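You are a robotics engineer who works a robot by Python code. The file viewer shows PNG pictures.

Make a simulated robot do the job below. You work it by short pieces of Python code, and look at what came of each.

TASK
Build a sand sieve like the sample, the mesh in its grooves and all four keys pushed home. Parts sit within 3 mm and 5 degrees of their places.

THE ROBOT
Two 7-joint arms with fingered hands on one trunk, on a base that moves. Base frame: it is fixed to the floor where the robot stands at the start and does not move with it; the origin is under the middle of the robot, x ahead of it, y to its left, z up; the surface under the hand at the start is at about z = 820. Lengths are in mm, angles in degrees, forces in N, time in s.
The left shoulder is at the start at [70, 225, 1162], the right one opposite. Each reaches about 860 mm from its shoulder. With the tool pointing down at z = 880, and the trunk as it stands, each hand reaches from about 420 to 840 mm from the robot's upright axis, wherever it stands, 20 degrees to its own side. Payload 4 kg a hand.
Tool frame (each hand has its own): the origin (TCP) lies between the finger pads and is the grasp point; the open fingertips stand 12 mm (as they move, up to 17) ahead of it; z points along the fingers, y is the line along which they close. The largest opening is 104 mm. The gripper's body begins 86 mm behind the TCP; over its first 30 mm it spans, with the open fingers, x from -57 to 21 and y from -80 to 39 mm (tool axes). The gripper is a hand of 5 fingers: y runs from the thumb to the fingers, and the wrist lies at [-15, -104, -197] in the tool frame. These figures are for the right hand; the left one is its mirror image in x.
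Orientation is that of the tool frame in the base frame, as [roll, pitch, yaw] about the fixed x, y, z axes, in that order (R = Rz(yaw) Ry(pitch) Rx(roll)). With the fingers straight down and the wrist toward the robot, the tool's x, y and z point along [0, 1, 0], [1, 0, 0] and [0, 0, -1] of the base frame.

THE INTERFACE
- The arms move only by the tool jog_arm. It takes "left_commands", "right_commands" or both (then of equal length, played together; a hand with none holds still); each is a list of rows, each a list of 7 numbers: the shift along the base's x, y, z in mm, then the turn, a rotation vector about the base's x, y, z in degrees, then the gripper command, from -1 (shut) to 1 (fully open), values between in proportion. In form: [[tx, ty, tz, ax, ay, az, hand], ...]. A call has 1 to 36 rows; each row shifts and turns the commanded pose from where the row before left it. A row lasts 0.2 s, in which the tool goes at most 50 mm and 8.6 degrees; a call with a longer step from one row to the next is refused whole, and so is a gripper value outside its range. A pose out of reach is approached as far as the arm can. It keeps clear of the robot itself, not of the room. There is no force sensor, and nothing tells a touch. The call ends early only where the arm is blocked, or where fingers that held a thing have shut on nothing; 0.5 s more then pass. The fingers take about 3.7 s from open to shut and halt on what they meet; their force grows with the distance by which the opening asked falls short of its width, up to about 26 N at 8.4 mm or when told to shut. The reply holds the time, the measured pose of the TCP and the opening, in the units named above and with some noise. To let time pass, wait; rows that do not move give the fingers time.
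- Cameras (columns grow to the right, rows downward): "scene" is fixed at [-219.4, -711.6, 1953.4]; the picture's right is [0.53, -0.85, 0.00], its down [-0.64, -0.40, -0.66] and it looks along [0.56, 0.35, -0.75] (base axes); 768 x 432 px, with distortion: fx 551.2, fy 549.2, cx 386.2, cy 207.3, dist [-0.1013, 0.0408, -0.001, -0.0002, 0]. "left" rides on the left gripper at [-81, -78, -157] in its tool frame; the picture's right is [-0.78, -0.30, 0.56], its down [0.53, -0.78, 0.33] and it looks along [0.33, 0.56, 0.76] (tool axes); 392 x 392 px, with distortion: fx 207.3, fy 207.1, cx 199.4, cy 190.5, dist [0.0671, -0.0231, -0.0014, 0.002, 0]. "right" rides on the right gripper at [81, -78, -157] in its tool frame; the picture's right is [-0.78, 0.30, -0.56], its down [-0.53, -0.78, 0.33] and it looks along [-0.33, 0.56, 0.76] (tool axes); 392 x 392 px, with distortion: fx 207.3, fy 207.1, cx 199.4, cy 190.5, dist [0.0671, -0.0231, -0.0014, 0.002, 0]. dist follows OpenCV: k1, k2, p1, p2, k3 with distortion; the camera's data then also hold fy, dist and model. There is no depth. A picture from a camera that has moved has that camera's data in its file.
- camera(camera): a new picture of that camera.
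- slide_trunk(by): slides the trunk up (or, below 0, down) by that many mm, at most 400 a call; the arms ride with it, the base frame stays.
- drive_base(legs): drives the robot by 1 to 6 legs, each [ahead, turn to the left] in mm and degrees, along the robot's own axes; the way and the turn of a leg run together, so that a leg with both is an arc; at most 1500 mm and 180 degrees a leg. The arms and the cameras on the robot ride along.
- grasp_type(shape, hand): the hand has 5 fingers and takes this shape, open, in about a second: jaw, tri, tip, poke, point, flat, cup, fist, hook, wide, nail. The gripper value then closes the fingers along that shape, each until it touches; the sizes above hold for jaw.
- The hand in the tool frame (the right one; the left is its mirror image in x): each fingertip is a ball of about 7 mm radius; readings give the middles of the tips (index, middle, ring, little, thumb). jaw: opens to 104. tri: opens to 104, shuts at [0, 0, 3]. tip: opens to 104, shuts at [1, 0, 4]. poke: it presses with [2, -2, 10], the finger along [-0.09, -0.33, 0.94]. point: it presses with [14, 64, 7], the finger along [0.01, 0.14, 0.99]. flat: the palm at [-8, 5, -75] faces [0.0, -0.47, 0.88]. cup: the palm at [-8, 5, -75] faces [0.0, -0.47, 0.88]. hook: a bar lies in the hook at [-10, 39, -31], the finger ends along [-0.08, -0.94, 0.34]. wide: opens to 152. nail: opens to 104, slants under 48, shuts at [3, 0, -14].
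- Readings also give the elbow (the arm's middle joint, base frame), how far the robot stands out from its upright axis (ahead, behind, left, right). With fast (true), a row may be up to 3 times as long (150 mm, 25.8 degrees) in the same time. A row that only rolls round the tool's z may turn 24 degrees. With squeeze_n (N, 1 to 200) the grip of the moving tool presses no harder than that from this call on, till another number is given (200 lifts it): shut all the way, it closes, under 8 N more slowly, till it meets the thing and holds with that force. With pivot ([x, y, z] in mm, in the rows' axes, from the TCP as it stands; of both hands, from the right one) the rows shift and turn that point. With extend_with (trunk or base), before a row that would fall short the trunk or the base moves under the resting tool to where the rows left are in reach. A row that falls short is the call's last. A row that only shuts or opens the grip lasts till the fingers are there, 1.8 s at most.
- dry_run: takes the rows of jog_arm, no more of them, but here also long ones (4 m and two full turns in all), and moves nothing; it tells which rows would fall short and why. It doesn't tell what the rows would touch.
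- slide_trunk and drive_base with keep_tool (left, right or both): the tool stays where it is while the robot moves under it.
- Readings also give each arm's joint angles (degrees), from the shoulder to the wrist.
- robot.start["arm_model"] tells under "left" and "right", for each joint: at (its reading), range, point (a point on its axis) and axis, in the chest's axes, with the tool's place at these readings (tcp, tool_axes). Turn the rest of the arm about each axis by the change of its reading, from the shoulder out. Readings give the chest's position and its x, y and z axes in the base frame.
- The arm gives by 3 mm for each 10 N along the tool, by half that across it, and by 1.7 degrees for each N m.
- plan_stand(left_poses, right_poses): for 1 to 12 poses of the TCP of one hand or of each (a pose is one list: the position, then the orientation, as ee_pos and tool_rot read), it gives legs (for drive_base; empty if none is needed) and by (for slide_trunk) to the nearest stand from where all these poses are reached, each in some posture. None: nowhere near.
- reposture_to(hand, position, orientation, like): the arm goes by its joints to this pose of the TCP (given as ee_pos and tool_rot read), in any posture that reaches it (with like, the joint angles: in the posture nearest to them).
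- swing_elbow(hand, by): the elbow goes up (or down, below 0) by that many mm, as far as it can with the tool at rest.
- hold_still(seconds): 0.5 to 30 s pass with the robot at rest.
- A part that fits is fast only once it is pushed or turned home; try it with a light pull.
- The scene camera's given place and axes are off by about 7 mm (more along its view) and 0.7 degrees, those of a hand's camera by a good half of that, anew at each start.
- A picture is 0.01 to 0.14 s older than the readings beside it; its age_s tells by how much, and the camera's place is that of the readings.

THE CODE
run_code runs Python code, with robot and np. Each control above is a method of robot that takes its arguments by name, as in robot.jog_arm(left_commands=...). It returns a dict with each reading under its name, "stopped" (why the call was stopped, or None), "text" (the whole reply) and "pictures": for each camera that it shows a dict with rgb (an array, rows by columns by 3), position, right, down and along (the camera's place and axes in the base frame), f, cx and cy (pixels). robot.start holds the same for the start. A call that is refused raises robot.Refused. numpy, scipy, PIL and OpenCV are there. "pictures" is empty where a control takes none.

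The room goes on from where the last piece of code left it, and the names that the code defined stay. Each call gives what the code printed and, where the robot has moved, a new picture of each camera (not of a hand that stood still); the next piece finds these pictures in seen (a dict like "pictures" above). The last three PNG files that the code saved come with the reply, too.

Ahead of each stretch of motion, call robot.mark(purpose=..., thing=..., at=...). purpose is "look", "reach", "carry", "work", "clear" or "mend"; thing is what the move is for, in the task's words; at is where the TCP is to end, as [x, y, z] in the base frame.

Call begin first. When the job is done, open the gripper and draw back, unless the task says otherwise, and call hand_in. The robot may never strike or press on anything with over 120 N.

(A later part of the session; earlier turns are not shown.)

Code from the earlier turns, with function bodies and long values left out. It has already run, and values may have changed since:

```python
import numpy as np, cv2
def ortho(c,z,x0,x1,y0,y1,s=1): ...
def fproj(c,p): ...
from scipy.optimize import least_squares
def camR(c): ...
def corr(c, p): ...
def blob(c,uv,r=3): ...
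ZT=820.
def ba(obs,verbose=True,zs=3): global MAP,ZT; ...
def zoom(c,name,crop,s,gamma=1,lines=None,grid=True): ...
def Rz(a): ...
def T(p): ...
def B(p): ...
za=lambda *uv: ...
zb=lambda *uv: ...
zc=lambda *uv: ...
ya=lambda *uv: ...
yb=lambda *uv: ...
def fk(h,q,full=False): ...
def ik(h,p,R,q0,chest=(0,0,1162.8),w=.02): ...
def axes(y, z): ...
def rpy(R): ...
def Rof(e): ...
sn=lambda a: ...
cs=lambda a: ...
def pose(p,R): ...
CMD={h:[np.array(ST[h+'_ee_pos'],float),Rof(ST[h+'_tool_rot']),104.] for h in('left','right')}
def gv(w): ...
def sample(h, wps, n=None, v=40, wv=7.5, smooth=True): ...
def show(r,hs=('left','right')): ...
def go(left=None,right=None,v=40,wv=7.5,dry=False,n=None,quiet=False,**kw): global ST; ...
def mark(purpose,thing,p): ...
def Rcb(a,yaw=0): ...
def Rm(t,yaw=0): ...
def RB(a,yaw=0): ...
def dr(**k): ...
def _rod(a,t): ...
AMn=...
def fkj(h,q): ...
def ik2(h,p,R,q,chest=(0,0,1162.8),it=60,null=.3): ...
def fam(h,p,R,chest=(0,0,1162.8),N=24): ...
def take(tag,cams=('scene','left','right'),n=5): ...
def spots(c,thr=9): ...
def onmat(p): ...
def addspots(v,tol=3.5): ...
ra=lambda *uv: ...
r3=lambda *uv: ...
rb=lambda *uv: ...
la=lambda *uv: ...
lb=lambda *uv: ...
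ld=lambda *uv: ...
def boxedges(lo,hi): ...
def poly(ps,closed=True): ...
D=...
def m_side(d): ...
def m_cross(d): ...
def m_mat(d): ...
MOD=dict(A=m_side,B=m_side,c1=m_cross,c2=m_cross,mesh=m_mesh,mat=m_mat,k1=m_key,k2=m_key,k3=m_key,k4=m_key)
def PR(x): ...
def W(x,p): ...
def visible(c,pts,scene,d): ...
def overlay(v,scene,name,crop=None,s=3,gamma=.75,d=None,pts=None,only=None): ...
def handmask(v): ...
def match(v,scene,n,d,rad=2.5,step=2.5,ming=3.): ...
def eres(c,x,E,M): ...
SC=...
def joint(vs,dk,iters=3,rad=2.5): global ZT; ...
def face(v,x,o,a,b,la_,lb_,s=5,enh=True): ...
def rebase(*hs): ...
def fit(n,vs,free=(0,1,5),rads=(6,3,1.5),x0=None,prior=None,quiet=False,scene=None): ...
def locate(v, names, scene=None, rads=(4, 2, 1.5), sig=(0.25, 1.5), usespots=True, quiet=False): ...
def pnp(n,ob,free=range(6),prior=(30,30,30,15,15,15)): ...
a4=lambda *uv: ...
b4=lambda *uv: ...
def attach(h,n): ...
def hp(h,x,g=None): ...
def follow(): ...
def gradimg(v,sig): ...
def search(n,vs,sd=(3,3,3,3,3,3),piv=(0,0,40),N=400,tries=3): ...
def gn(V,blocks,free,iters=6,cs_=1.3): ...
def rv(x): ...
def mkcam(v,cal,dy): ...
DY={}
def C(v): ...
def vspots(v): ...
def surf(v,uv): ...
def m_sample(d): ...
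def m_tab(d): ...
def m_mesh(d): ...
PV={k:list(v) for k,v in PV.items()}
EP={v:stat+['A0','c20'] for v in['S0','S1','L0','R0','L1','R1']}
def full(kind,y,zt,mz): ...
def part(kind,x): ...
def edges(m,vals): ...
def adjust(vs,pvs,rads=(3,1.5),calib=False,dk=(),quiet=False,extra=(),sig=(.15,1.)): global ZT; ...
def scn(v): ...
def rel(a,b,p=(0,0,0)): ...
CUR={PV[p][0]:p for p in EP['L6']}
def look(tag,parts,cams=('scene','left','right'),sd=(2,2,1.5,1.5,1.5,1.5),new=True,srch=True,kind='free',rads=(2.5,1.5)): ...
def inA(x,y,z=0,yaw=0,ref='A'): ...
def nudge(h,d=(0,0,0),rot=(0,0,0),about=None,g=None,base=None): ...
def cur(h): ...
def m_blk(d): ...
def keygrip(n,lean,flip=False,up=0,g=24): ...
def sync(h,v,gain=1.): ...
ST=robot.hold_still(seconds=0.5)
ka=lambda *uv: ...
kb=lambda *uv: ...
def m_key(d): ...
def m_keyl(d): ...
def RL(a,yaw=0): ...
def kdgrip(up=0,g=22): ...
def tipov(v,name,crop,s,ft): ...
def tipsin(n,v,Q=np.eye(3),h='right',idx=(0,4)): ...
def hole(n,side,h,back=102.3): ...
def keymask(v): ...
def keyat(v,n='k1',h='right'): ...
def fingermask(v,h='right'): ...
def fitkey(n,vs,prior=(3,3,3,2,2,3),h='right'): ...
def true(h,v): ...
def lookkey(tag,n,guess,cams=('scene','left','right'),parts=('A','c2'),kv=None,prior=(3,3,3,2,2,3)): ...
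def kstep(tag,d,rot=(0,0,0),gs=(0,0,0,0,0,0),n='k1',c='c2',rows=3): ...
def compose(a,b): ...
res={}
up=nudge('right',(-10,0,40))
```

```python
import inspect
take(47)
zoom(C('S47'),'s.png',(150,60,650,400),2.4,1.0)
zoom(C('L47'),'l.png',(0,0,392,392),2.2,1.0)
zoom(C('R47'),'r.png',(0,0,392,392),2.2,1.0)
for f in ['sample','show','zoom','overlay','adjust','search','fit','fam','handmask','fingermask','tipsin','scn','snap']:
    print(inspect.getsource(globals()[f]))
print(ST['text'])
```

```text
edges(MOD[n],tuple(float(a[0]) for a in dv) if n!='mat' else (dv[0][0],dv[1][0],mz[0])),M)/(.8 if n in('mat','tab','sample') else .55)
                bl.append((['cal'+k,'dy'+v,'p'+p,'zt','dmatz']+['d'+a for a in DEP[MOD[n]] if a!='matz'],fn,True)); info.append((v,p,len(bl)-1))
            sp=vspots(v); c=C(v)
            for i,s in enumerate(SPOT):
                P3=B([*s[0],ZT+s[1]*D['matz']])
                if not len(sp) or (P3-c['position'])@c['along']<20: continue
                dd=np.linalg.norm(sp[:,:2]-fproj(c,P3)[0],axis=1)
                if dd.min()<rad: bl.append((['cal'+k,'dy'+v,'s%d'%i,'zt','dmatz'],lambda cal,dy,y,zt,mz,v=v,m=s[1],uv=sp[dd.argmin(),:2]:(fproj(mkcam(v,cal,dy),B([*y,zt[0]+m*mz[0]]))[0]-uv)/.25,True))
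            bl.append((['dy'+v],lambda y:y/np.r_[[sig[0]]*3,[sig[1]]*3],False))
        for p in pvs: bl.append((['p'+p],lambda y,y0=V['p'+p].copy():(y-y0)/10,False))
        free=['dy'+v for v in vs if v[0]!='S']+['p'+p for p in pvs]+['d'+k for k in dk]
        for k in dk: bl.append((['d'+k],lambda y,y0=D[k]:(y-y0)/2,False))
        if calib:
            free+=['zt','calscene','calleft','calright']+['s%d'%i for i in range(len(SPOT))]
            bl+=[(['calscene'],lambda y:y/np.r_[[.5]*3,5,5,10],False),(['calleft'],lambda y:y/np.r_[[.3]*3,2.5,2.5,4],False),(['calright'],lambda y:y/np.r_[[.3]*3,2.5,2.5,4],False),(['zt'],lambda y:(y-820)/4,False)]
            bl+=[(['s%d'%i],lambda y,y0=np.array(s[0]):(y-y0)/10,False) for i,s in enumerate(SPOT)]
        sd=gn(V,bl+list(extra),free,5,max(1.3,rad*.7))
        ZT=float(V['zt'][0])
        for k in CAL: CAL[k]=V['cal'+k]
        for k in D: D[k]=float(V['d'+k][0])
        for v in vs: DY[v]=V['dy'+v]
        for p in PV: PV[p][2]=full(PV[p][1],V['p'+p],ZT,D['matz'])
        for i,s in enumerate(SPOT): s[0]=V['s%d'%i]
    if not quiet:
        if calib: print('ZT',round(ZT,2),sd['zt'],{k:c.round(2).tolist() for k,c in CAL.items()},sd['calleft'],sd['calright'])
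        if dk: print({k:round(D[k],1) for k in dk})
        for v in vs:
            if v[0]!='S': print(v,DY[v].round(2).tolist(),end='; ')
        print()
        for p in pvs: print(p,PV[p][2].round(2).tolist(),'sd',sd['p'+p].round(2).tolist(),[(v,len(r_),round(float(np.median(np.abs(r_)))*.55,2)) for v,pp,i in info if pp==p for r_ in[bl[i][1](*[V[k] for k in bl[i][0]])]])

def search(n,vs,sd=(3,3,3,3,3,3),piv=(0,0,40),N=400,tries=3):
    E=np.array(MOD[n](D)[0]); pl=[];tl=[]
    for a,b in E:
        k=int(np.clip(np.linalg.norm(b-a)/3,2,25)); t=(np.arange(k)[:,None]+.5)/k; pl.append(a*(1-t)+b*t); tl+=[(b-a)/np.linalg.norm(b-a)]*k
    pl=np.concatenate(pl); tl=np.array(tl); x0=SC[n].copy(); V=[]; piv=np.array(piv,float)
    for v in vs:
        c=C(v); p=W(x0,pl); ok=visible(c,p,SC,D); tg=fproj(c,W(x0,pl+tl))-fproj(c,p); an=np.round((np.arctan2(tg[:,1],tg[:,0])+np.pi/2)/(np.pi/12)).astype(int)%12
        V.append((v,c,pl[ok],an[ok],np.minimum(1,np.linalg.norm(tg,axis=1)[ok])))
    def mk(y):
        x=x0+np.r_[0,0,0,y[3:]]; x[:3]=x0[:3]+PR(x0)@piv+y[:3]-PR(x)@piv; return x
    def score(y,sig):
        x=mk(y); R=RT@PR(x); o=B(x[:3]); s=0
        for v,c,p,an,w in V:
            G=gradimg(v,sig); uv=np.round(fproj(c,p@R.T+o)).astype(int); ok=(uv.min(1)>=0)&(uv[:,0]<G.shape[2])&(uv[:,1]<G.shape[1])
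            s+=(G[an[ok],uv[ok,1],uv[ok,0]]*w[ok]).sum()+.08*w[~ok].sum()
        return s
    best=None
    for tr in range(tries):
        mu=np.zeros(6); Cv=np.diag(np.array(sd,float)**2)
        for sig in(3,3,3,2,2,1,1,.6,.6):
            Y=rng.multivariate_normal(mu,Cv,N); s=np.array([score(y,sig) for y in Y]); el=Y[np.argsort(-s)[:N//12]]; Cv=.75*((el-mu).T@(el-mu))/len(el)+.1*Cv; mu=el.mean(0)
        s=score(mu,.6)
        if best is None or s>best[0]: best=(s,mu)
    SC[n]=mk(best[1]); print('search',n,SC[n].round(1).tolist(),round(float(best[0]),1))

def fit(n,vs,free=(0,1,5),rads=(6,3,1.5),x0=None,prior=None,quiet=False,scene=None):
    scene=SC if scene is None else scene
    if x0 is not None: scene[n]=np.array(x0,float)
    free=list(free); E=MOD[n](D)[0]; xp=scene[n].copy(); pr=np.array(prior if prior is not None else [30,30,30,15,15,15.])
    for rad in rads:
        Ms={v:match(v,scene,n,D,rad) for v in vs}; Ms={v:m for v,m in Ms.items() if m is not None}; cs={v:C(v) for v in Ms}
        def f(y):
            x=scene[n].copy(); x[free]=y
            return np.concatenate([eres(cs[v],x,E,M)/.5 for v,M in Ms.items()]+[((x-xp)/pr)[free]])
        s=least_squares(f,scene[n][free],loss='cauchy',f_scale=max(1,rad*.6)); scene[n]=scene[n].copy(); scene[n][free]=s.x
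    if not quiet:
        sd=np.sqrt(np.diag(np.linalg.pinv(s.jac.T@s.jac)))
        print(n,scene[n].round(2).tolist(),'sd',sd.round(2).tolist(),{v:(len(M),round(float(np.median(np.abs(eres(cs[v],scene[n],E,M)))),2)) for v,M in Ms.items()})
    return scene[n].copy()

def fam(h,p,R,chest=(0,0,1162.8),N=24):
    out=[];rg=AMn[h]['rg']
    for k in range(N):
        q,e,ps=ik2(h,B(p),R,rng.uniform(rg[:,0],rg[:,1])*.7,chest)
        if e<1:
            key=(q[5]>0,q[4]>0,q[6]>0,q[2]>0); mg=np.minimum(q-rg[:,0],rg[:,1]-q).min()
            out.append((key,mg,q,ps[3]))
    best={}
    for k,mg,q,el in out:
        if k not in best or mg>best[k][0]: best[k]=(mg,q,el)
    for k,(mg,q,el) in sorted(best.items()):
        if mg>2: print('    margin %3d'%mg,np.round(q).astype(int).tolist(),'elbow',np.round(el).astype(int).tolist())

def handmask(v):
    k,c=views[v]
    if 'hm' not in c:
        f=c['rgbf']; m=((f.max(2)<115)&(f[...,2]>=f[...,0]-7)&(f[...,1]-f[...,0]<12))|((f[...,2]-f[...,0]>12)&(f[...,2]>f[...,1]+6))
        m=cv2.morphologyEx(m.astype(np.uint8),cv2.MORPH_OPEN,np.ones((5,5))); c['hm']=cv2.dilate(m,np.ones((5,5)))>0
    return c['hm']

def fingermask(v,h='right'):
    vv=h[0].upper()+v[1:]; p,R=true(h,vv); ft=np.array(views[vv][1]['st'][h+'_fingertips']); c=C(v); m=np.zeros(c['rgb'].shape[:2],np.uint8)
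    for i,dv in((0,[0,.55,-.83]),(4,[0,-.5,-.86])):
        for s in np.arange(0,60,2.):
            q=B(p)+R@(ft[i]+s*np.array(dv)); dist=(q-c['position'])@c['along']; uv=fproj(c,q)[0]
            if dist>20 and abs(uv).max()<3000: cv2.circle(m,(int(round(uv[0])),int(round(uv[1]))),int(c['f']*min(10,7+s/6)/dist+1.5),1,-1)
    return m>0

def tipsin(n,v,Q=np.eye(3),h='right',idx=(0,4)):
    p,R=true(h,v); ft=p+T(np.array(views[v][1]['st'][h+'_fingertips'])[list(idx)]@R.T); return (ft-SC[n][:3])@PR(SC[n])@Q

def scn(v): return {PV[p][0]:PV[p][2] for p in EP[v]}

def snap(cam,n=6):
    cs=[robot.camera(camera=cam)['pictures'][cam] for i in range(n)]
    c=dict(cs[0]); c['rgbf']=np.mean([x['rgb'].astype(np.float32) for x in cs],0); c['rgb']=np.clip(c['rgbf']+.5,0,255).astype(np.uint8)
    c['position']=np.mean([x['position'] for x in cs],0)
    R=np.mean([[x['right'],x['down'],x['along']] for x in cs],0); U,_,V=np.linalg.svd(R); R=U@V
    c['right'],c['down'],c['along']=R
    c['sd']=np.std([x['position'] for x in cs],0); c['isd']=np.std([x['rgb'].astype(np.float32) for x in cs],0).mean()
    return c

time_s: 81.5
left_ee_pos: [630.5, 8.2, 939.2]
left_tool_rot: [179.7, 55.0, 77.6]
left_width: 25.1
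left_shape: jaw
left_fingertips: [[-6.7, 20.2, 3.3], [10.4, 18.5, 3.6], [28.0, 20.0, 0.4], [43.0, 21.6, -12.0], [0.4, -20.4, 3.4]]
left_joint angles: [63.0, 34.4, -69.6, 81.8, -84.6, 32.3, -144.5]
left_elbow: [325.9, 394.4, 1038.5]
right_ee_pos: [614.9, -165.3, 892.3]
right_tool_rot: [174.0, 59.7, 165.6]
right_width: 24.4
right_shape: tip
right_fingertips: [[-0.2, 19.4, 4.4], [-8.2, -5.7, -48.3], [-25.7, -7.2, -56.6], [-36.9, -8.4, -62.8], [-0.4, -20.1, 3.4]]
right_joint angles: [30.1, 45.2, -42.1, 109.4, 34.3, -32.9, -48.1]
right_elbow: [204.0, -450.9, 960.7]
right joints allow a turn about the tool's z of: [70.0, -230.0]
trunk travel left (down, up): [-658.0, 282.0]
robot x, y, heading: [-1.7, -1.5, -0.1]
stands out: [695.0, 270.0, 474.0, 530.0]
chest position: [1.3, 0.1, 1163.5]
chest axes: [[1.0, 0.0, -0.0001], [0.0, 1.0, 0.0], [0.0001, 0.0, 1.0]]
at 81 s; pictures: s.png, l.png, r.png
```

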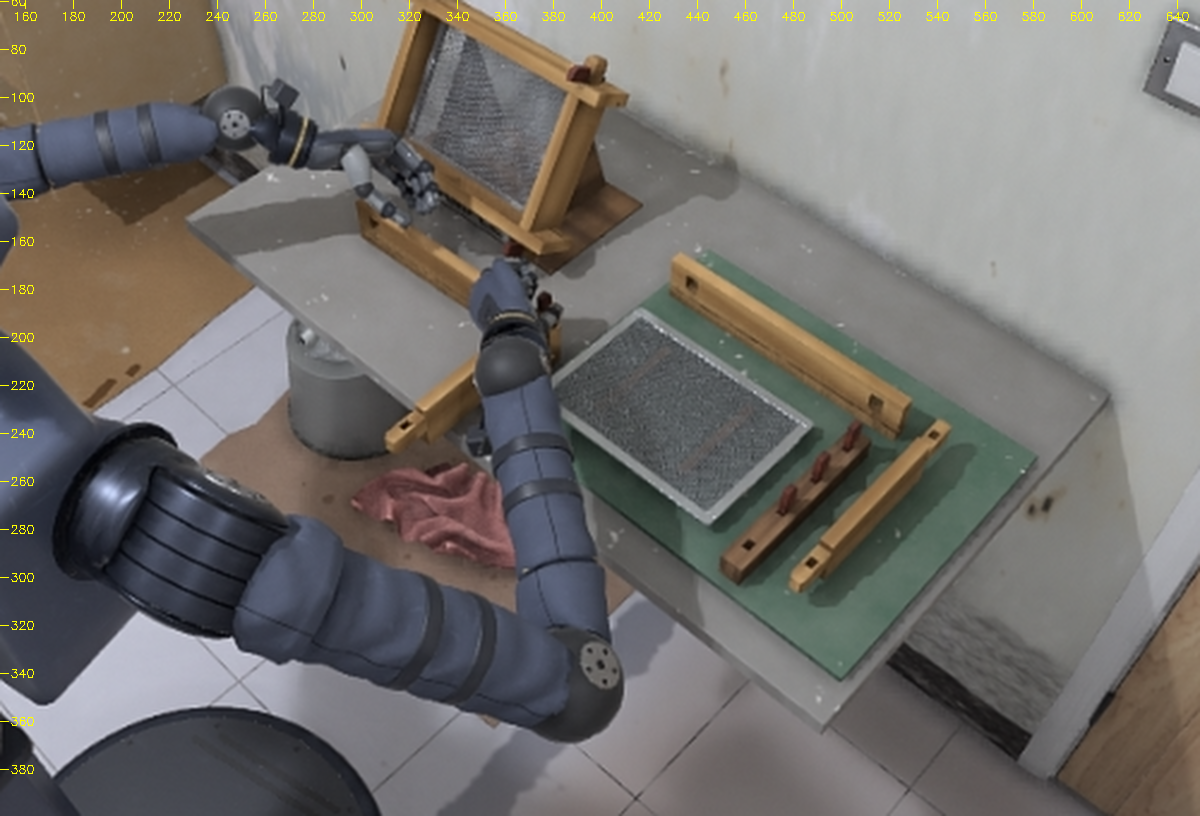

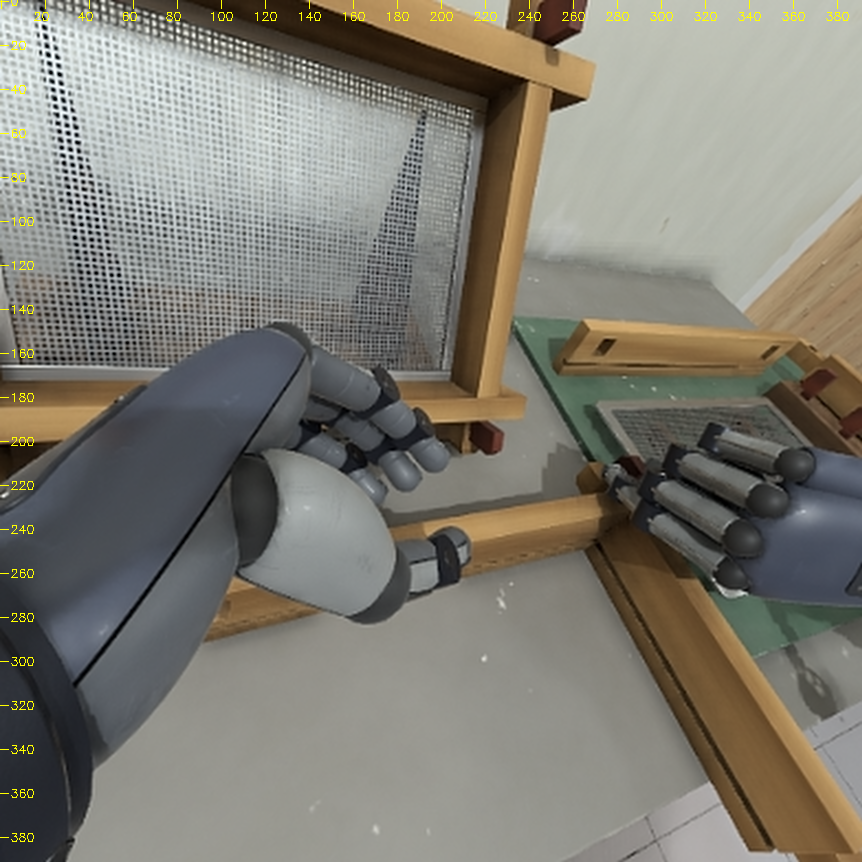

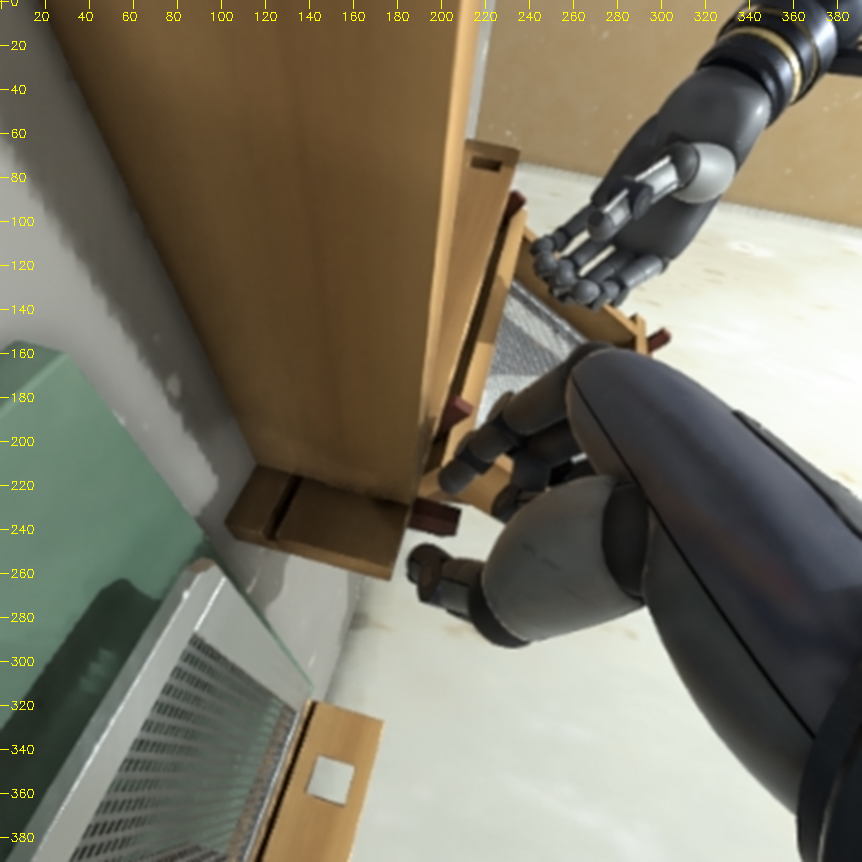

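```python
SC['c2']=np.array([533.5,-36.3,ZT,0,0,1.7]); PV[CUR['c2']][2]=SC['c2'].copy()
up=nudge('right',(-12,-5,48))
dr(left=[([612,290,935],RB(45,-15),24),([608,312,875],RB(40,-25),24)],right=[up,([650,-300,960],Rcb(0,-90),44),([683,-453,935],Rcb(0,-179.9),44)])
mark('clear','key 1',up[0])
go(right=[up],v=25)
ST=robot.grasp_type(shape='tri',hand='right'); CMD['right'][2]=ST['right_width']; print(ST['right_width'],ST['right_fingertips'])
```

```text
left hand would fall short: row 14, 15, 16, 17, 18, 19, 20, 21, 22, 23, 24, 25, 26, 27, 28 (row 14: joint 7 at its end (1 is at the shoulder); short by 6.0 mm and 1.0 degrees; another posture of the arm reaches the last pose; with extend_with the robot looks for a place from which the rows are in reach)
left T [614.9 140.3 939. ] err [-0.1  0.3  1. ] rot [-0.  -0.1 -0. ] w 25.1 q [63, 34, -70, 82, -85, 32, -145]
right T [625.9 -37.5 938.9] err [ 1.  -0.7 -3.7] rot [-0.2  0.2 -0.4] w 24.2 q [33, 48, -40, 116, 37, -39, -45]
t 82.4 chest [1.4, 0.1, 1163.4] stopped None
99.5 [[7.9, 58.7, 3.2], [-10.4, 53.8, 3.9], [-24.4, -6.9, -55.6], [-36.8, -9.5, -61.0], [0.4, -58.9, 1.7]]
at 83 s; pictures: scene, right
```

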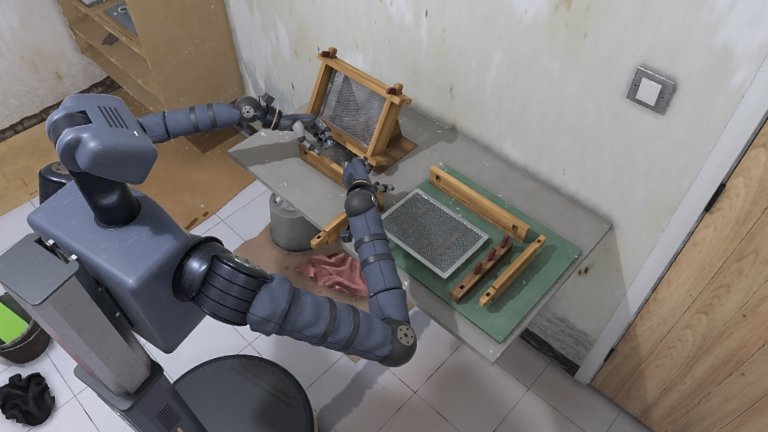

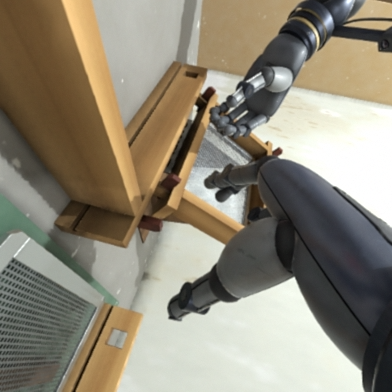

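```python
look(48,['A','c2'],srch=False)
print(rel('A','c2',(131,0,39)))
print(AMn['left']['rg'].tolist(),AMn['right']['rg'].tolist())
for a,y,p in((55,0,[612,305,878]),(45,0,[612,305,875]),(35,0,[612,305,875]),(55,-8,[612,305,875]),(65,-10,[612,305,880]),(20,0,[612,305,875])):
    print(a,y); dr(left=[([612,290,935],RB(a,y),24),(p,RB(a,y),24)])
```

```text
L48 [0.1, 0.04, -0.12, -1.24, -4.55, 1.16]; R48 [0.06, -0.04, 0.0, 0.16, 1.54, 0.65]; 
A_48 [624.03, 94.76, 824.69, 0.02, -0.01, 1.25] sd [0.17, 0.12, 0.17, 0.06, 0.17, 0.05] [('S48', 48, 0.1), ('L48', 76, 0.13), ('R48', 181, 0.11)]
c2_48 [533.86, -35.9, 824.35, -0.08, 0.1, 1.68] sd [0.19, 0.17, 0.15, 0.15, 0.08, 0.09] [('S48', 28, 0.09), ('L48', 103, 0.07), ('R48', 97, 0.14)]
(array([  38.1, -127.6,   38.5]), array([-0.1,  0.1,  0.4]))
[[-66.0, 170.0], [-23.0, 147.0], [-147.0, 147.0], [2.0, 144.0], [-164.0, 164.0], [-115.0, 115.0], [-172.0, 172.0]] [[-66.0, 170.0], [-23.0, 147.0], [-147.0, 147.0], [2.0, 144.0], [-164.0, 164.0], [-115.0, 115.0], [-172.0, 172.0]]
55 0
    left hand would fall short: row 6 (row 6: joint 7 at its end (1 is at the shoulder); short by 32.0 mm and 0.0 degrees; another posture of the arm reaches the last pose; with extend_with the robot looks for a place from which the rows are in reach)
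45 0
    every row is in reach
35 0
    every row is in reach
55 -8
    left hand would fall short: row 4, 5, 6 (row 4: joint 7 at its end (1 is at the shoulder); short by 22.0 mm and 1.0 degrees; another posture of the arm reaches the last pose; with extend_with the robot looks for a place from which the rows are in reach)
65 -10
    left hand would fall short: row 3, 4, 5, 6 (row 3: joint 7 at its end (1 is at the shoulder); short by 6.0 mm and 1.0 degrees; another posture of the arm reaches the last pose; with extend_with the robot looks for a place from which the rows are in reach)
20 0
    every row is in reach
at 88 s; pictures: scene
```

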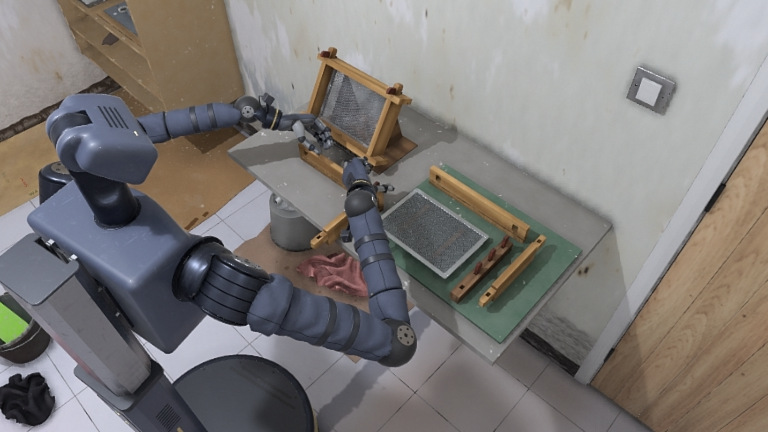

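```python
Rp=Rcb(0,-180.37)
mark('reach','second cross bar',[682.8,-453.2,872])
go(left=[([612,290,935],RB(42,0),24),([612,308,875],RB(40,0),24)],right=[([650,-280,965],Rcb(10,-90),50),([682.8,-453.2,925],Rp,44)],squeeze_n=14)
look(49,['c1','k2','k3','k4'],cams=('scene','right'),srch=False)
overlay('R49',SC,'r.png',s=2.5)
print(ST['right_fingertips'],true('right','R49')[0])
```

```text
left T [614.7 308.4 874.9] err [ 2.7  0.4 -0.1] rot [-0.3  0.2 -0. ] w 25.1 q [60, 42, -64, 68, -77, 44, -172]
right T [ 683.2 -455.4  924.5] err [ 0.4 -2.2 -0.5] rot [ 0.2 -0.3 -0.1] w 44.0 q [52, 33, -3, 61, -15, -108, 73]
t 93.9 chest [1.4, 0.1, 1163.1] stopped None
R49 [-0.15, -0.04, 0.1, 1.6, -1.51, 1.24]; 
c1_49 [683.01, -453.43, 832.53, 0.21, -0.15, -0.37] sd [0.21, 0.33, 0.49, 0.33, 0.31, 0.12] [('S49', 21, 0.09), ('R49', 137, 0.1)]
k2_49 [615.39, -389.71, 870.8, -0.11, 2.99, -0.62] sd [1.65, 0.92, 2.76, 1.29, 1.52, 1.92] [('S49', 6, 0.34), ('R49', 20, 0.19)]
k3_49 [668.07, -391.27, 864.82, -0.49, 1.93, 1.08] sd [2.08, 1.11, 5.7, 1.37, 1.6, 2.1] [('S49', 6, 0.3), ('R49', 15, 0.08)]
k4_49 [725.5, -390.38, 884.02, -0.67, 5.7, 1.15] sd [4.48, 4.09, 3.68, 7.67, 8.36, 2.29] [('R49', 15, 0.09)]
[[8.9, 28.2, 4.0], [-8.8, 29.8, 3.7], [-24.4, -6.9, -55.6], [-35.7, -8.2, -61.6], [-0.4, -30.3, 2.7]] [ 684.4 -458.3  925.1]
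at 94 s; pictures: scene, right, left, r.png
```

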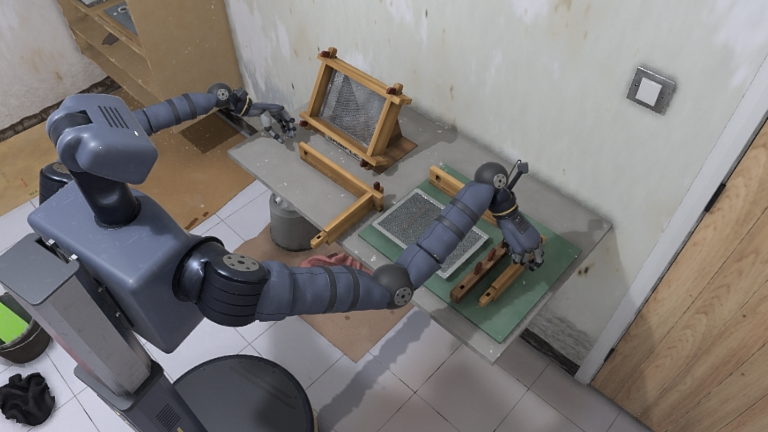

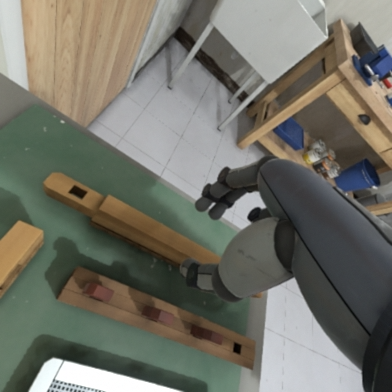

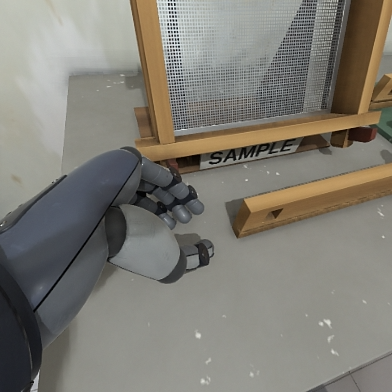

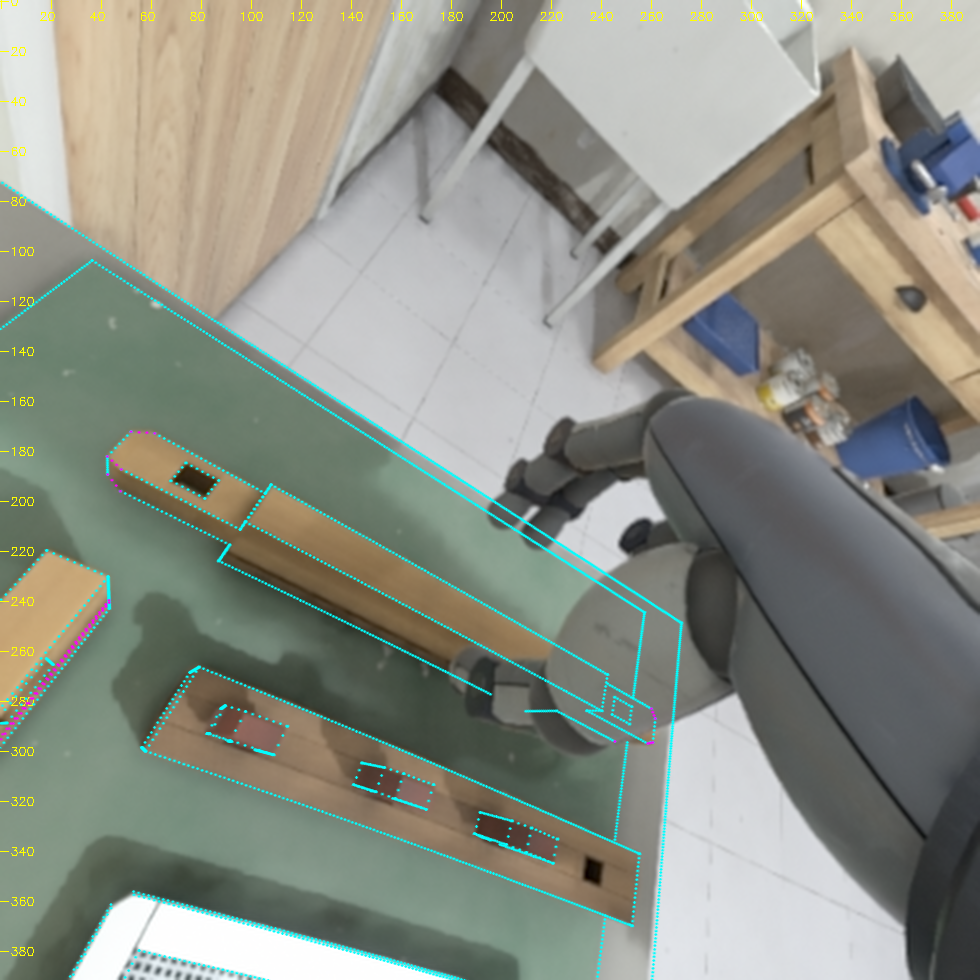

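```python
for n,x in (('k2',[614.8,-389.5,868.8,0.3,1.8,-0.2]),('k3',[670,-389.9,868.7,.2,1.5,0]),('k4',[724.8,-390.1,868.7,-.2,1.2,-.4])):
    SC[n]=np.array(x,float); PV[CUR[n]][2]=SC[n].copy()
go(right=[([682,-449.5,900],Rp,32),([682,-449.5,874],Rp,28)],v=14)
look(50,['c1'],cams=('scene','right'),srch=False)
print(true('right','R50')[0],tipsin('c1','R50',idx=(0,1,4)))
```

```text
left T [614.9 308.  874.9] err [ 2.9  0.  -0.1] rot [-0.3  0.2 -0. ] w 25.1 q [60, 42, -64, 68, -77, 44, -172]
right T [ 684.8 -450.8  873. ] err [ 2.8 -1.3 -1. ] rot [ 0.1 -0.2 -0. ] w 28.8 q [48, 31, -2, 58, -15, -103, 77]
t 95.2 chest [1.4, -0.0, 1163.2] stopped None
R50 [0.41, 0.23, 0.44, 0.14, -2.12, -1.57]; 
c1_50 [682.37, -456.79, 832.86, -3.35, -0.85, -0.58] sd [0.21, 0.26, 0.48, 0.26, 0.29, 0.14] [('S50', 16, 0.22), ('R50', 81, 0.31)]
[ 684.7 -454.   869.6] [[ 12.1 -19.2  31.4]
 [ -5.6 -21.   33.3]
 [  3.8  17.   36.3]]
at 95 s; pictures: scene, right
```

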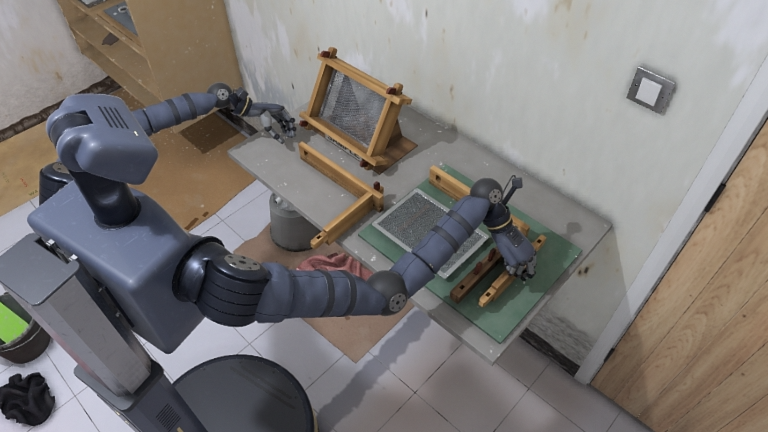

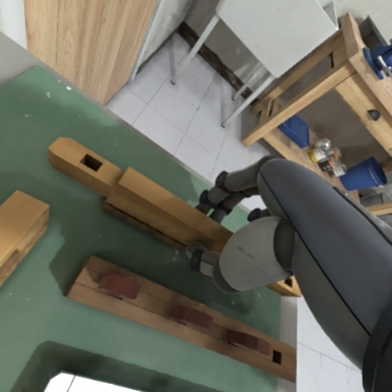

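```python
SC['c1']=np.array([682.9,-453.3,832.4,0,0,-.37]); PV[CUR['c1']][2]=SC['c1'].copy()
DY['R50']=np.array([-.1,0,.1,1.5,-1.5,1.2]); adjust(['R50'],[],(4,2.5,1.5))
overlay('R50',SC,'r.png',s=2.5)
print(true('right','R50')[0],tipsin('c1','R50',idx=(0,1,4)))
```

```text
R50 [-0.32, -0.03, 0.06, 0.81, -2.37, 0.85]; 
[ 685.3 -454.3  872.1] [[ 11.6 -21.2  35.8]
 [ -6.1 -22.7  37.5]
 [  3.6  15.3  38. ]]
at 95 s; pictures: r.png
```

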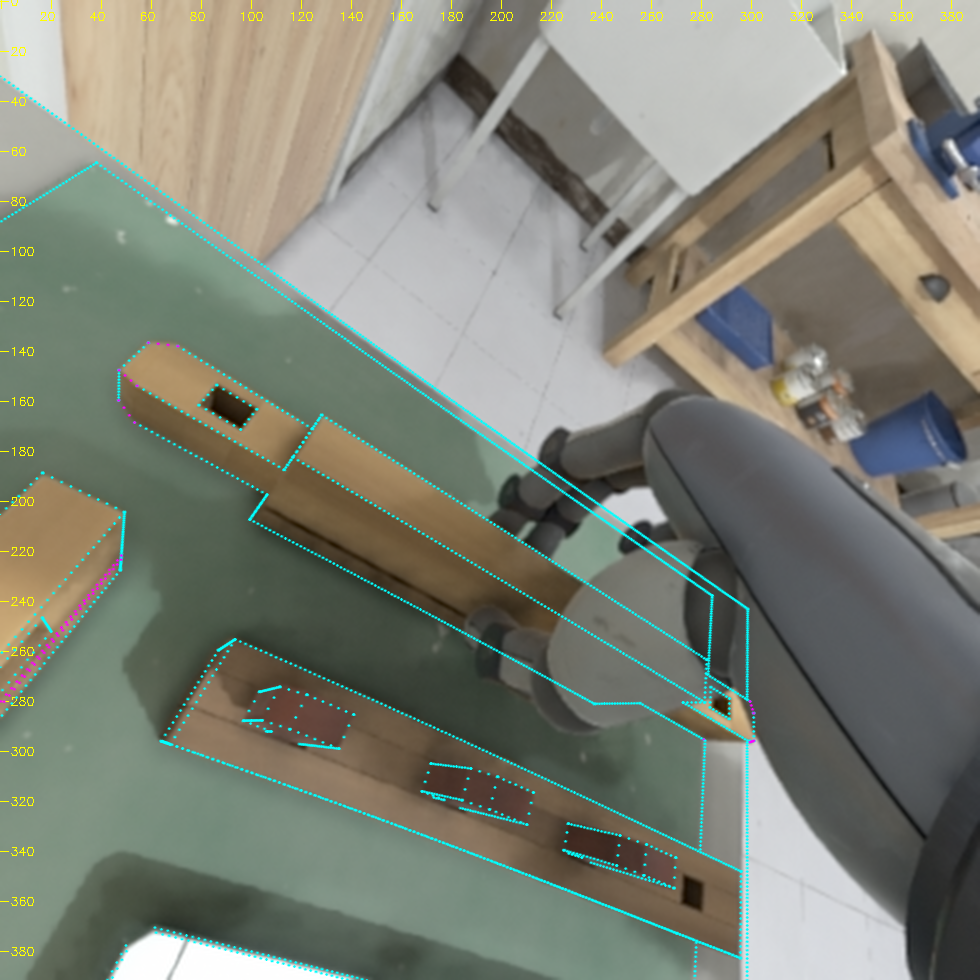

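```python
go(right=[nudge('right',(-1.5,2,0),g=22)],n=1,quiet=True)
go(right=[(None,None,0)],n=1,squeeze_n=14)
print(ST['right_fingertips'])
take(51,('scene','right')); EP['R51']=[p for n,p in CUR.items() if n!='c1']; DY['R51']=DY['R50'].copy()
look(51,['c1'],cams=('scene','right'),new=False)
print(true('right','R51')[0],tipsin('c1','R51',idx=(0,1,4)))
overlay('R51',SC,'r.png',s=2.5)
```

```text
left T [614.9 308.1 874.9] err [ 2.9  0.1 -0.1] rot [-0.3  0.2 -0. ] w 25.1 q [60, 42, -64, 68, -77, 44, -172]
right T [ 682.4 -450.5  872.7] err [ 1.9 -3.  -1.3] rot [-0.  -0.2 -0. ] w 11.7 q [48, 31, -2, 59, -15, -104, 77]
t 97.2 chest [1.4, -0.1, 1163.2] stopped None
[[8.5, 13.9, 3.9], [-8.7, 13.7, 4.5], [-24.9, -7.7, -60.9], [-36.7, -7.6, -67.0], [0.8, -11.5, 3.4]]
search c1 [682.9, -452.9, 833.1, -0.9, -0.4, -1.3] 120.8
R51 [-0.38, -0.09, -0.06, 1.03, -0.33, 0.55]; 
c1_51 [682.63, -452.05, 833.26, -1.84, -0.11, -1.44] sd [0.12, 0.24, 0.25, 0.25, 0.14, 0.07] [('S51', 17, 0.08), ('R51', 169, 0.1)]
[ 684.  -452.3  872.5] [[ 10.2 -15.1  35. ]
 [ -7.  -15.2  34.3]
 [  2.   10.2  36.1]]
at 97 s; pictures: scene, right, r.png
```

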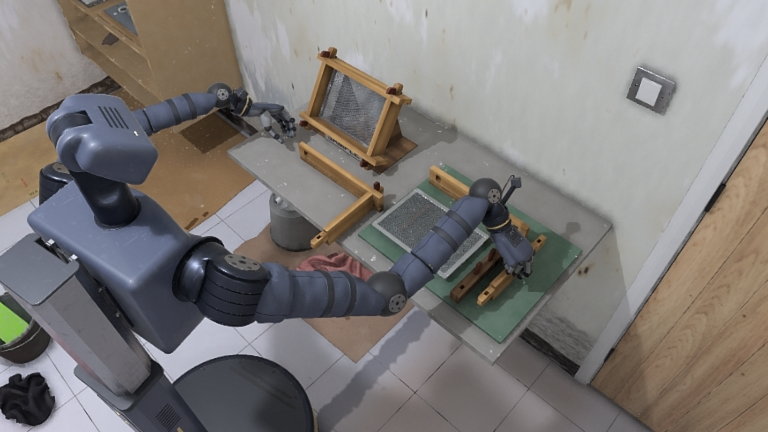

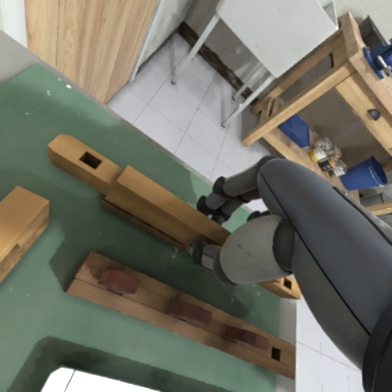

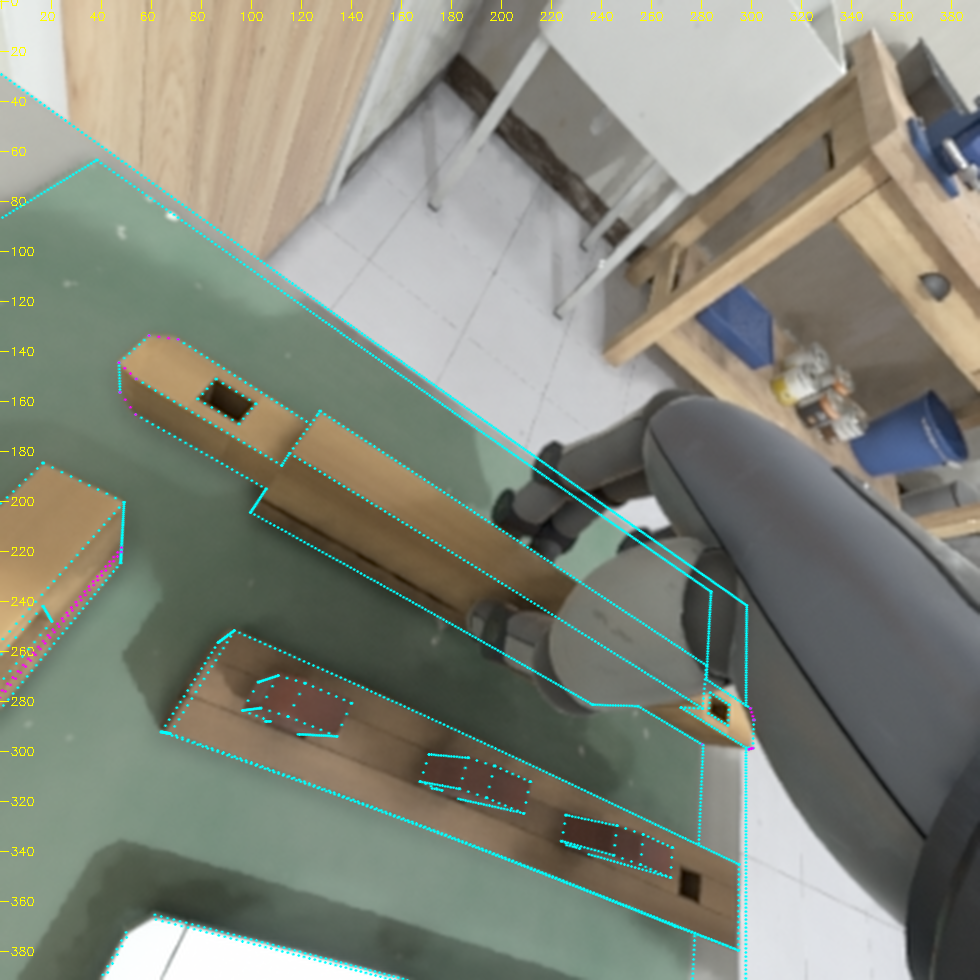

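```python
sync('right','R51'); attach('right','c1')
tgt=hp('right',inA(-153,128,7,180))
p0=cur('right')[0]
wp=[(p0+[0,-2,30],None,0),(p0+[-5,0,85],None,0),([590,-200,965],Rcb(0,-90),0),([500,90,950],tgt[1],0),(tgt[0]+[0,-25,40],tgt[1],0),(tgt[0],tgt[1],0)]
print(tgt[0]); dr(right=wp); print(sample('right',wp,None,40,7.5))
```

```text
[466.8 220.8 870.3]
    every row is in reach
31
at 97 s; pictures: scene
```

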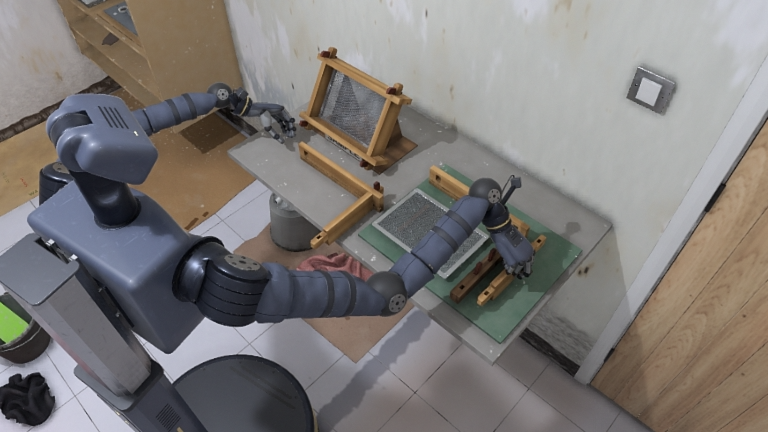

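```python
mark('carry','second cross bar',hp('right',inA(-93,128,0,180))[0])
go(right=wp,n=34)
look(52,['A','c1'],srch=['c1'])
print(rel('A','c1',(-131,0,39)),rel('A','c2',(131,0,39)))
overlay('R52',SC,'r.png',s=2.5);overlay('L52',SC,'l.png',s=2.5)
```

```text
left T [614.8 308.1 875.1] err [2.8 0.1 0.1] rot [-0.3  0.1 -0.1] w 25.1 q [60, 42, -64, 68, -77, 44, -172]
right T [466.9 224.1 867.1] err [ 0.1  3.3 -3.2] rot [-0.4 -0.3 -0.1] w 11.6 q [52, 2, -54, 83, 56, -79, -20]
t 104.7 chest [1.2, -0.0, 1163.5] stopped None
search c1 [467.9, 224.7, 827.0, 0.6, 0.5, -177.9] 211.7
L52 [-0.02, 0.1, -0.07, -1.42, -2.44, 0.03]; R52 [0.04, 0.14, 0.09, -2.24, 1.6, 0.71]; 
A_52 [624.24, 95.11, 824.12, -0.05, 0.2, 1.28] sd [0.25, 0.31, 0.49, 0.21, 0.18, 0.12] [('S52', 90, 0.11), ('L52', 109, 0.16), ('R52', 39, 0.12)]
c1_52 [467.38, 224.19, 829.81, 0.87, 0.88, -178.13] sd [0.14, 0.14, 0.22, 0.13, 0.11, 0.08] [('S52', 41, 0.09), ('L52', 115, 0.12), ('R52', 202, 0.21)]
(array([-23.7, 134.4,  46.7]), array([   0.8,    1.1, -179.4])) (array([  37.7, -128. ,   39. ]), array([-0. , -0.1,  0.4]))
at 105 s; pictures: scene, right, r.png, l.png
```

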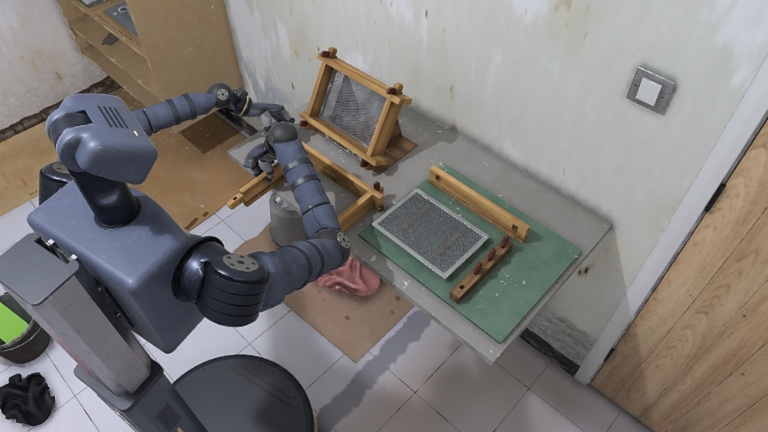

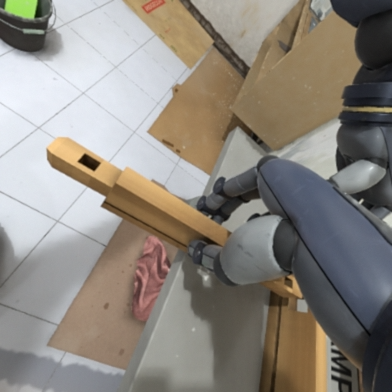

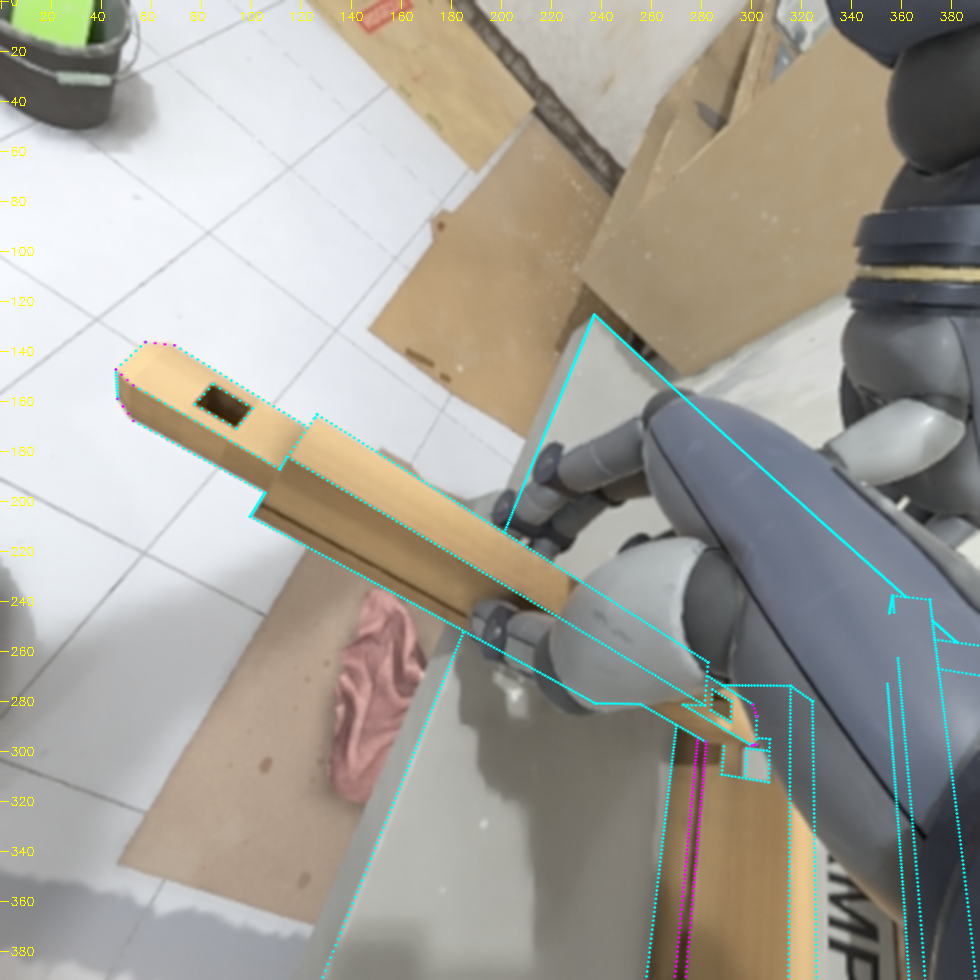

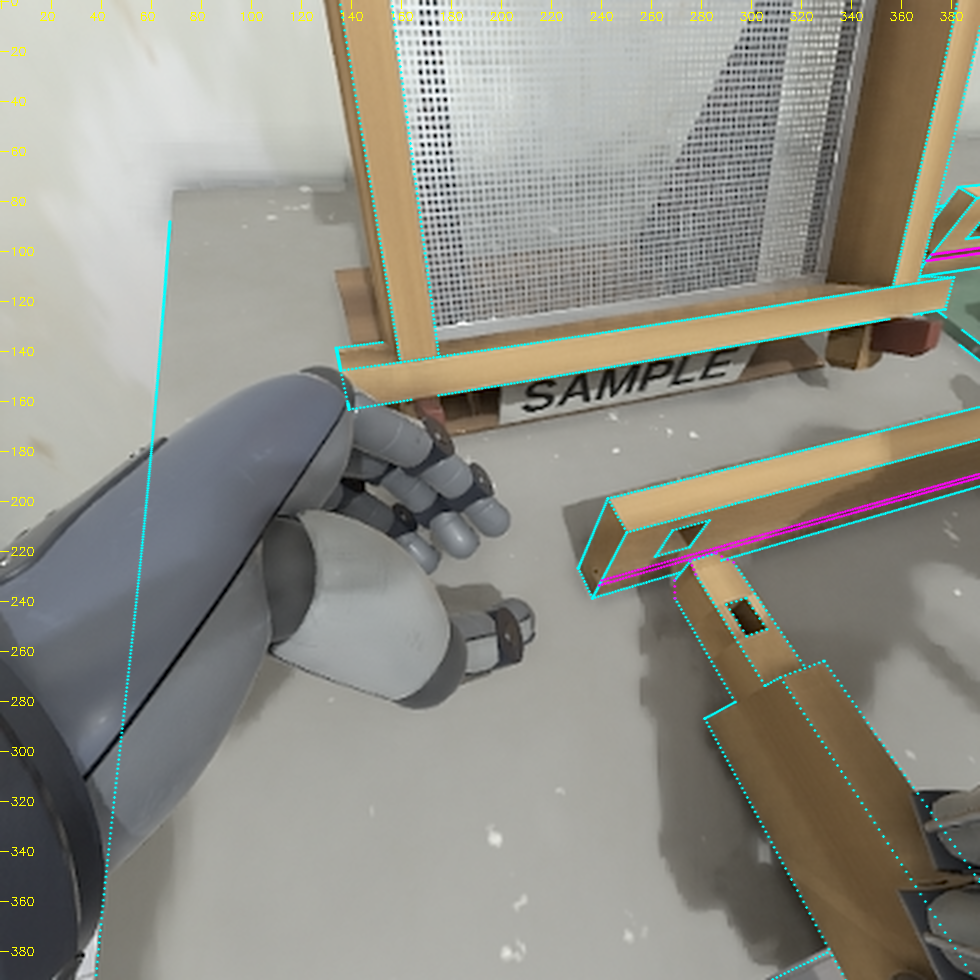

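```python
go(right=[hp('right',inA(-143,128,1.0,180),0)],n=3)
look(53,['A','c1'],srch=['c1'])
print(rel('A','c1',(-131,0,39)),rel('A','c2',(131,0,39)))
```

```text
left T [614.9 308.4 874.8] err [ 2.9  0.4 -0.2] rot [-0.3  0.2 -0. ] w 25.1 q [60, 42, -64, 68, -77, 44, -172]
right T [478.5 220.4 863.9] err [-0.1  4.5 -1.6] rot [-0.7 -0.4  0. ] w 11.6 q [52, 3, -53, 81, 58, -78, -22]
t 105.5 chest [1.5, 0.3, 1163.5] stopped None
search c1 [478.1, 219.1, 818.0, -0.1, -0.1, -178.6] 178.6
L53 [-0.07, 0.06, -0.04, -1.53, -2.64, 0.04]; R53 [-0.14, -0.17, -0.11, -0.85, 0.38, 0.7]; 
A_53 [624.65, 95.69, 823.21, 0.29, 0.2, 1.48] sd [0.27, 0.44, 0.57, 0.25, 0.19, 0.14] [('S53', 75, 0.1), ('L53', 111, 0.16), ('R53', 29, 0.12)]
c1_53 [477.37, 218.77, 821.81, 0.11, -0.08, -178.69] sd [0.21, 0.28, 0.42, 0.14, 0.14, 0.09] [('S53', 5, 0.92), ('L53', 111, 0.18), ('R53', 168, 0.16)]
(array([-13.1, 126.7,  36.7]), array([  0.4,   0.1, 179.8])) (array([  36.8, -128.5,   40.7]), array([-0.4, -0.1,  0.2]))
at 106 s; pictures: scene, right
```

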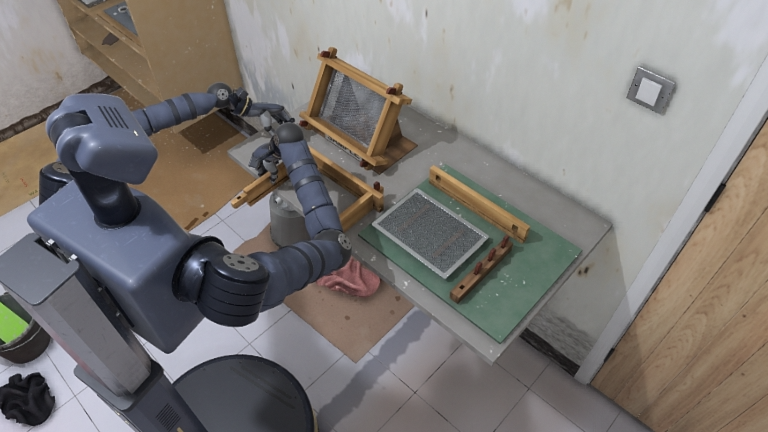

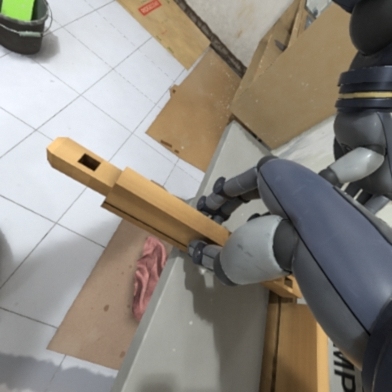

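```python
def setp(n,x): SC[n]=np.array(x,float); PV[CUR[n]][2]=SC[n].copy()
setp('A',[624.15,95.0,ZT,0,0,1.28]); setp('c1',inA(-143,129,1.0,180)); DY['R53']=DY['R52'].copy(); DY['L53']=DY['L52'].copy()
look(53,['c1'],new=False,srch=False)
print(rel('A','c1',(-131,0,39)),rel('A','c2',(131,0,39)))
overlay('L53',SC,'l.png',crop=(220,170,392,392),s=4.5); overlay('S53',SC,'s.png',crop=(215,120,345,220),s=8)
```

```text
L53 [0.02, 0.06, -0.06, -1.56, -2.73, 0.14]; R53 [-0.01, 0.07, 0.08, -1.84, 3.39, 2.32]; 
c1_53 [476.7, 221.07, 825.14, 0.04, 0.04, 181.33] sd [0.15, 0.13, 0.2, 0.13, 0.1, 0.07] [('S53', 37, 0.09), ('L53', 111, 0.12), ('R53', 169, 0.17)]
(array([-13.6, 129.5,  40.1]), array([   0.,    0., -180.])) (array([  37.9, -127.9,   39. ]), array([-0.1,  0.1,  0.4]))
at 106 s; pictures: l.png, s.png
```

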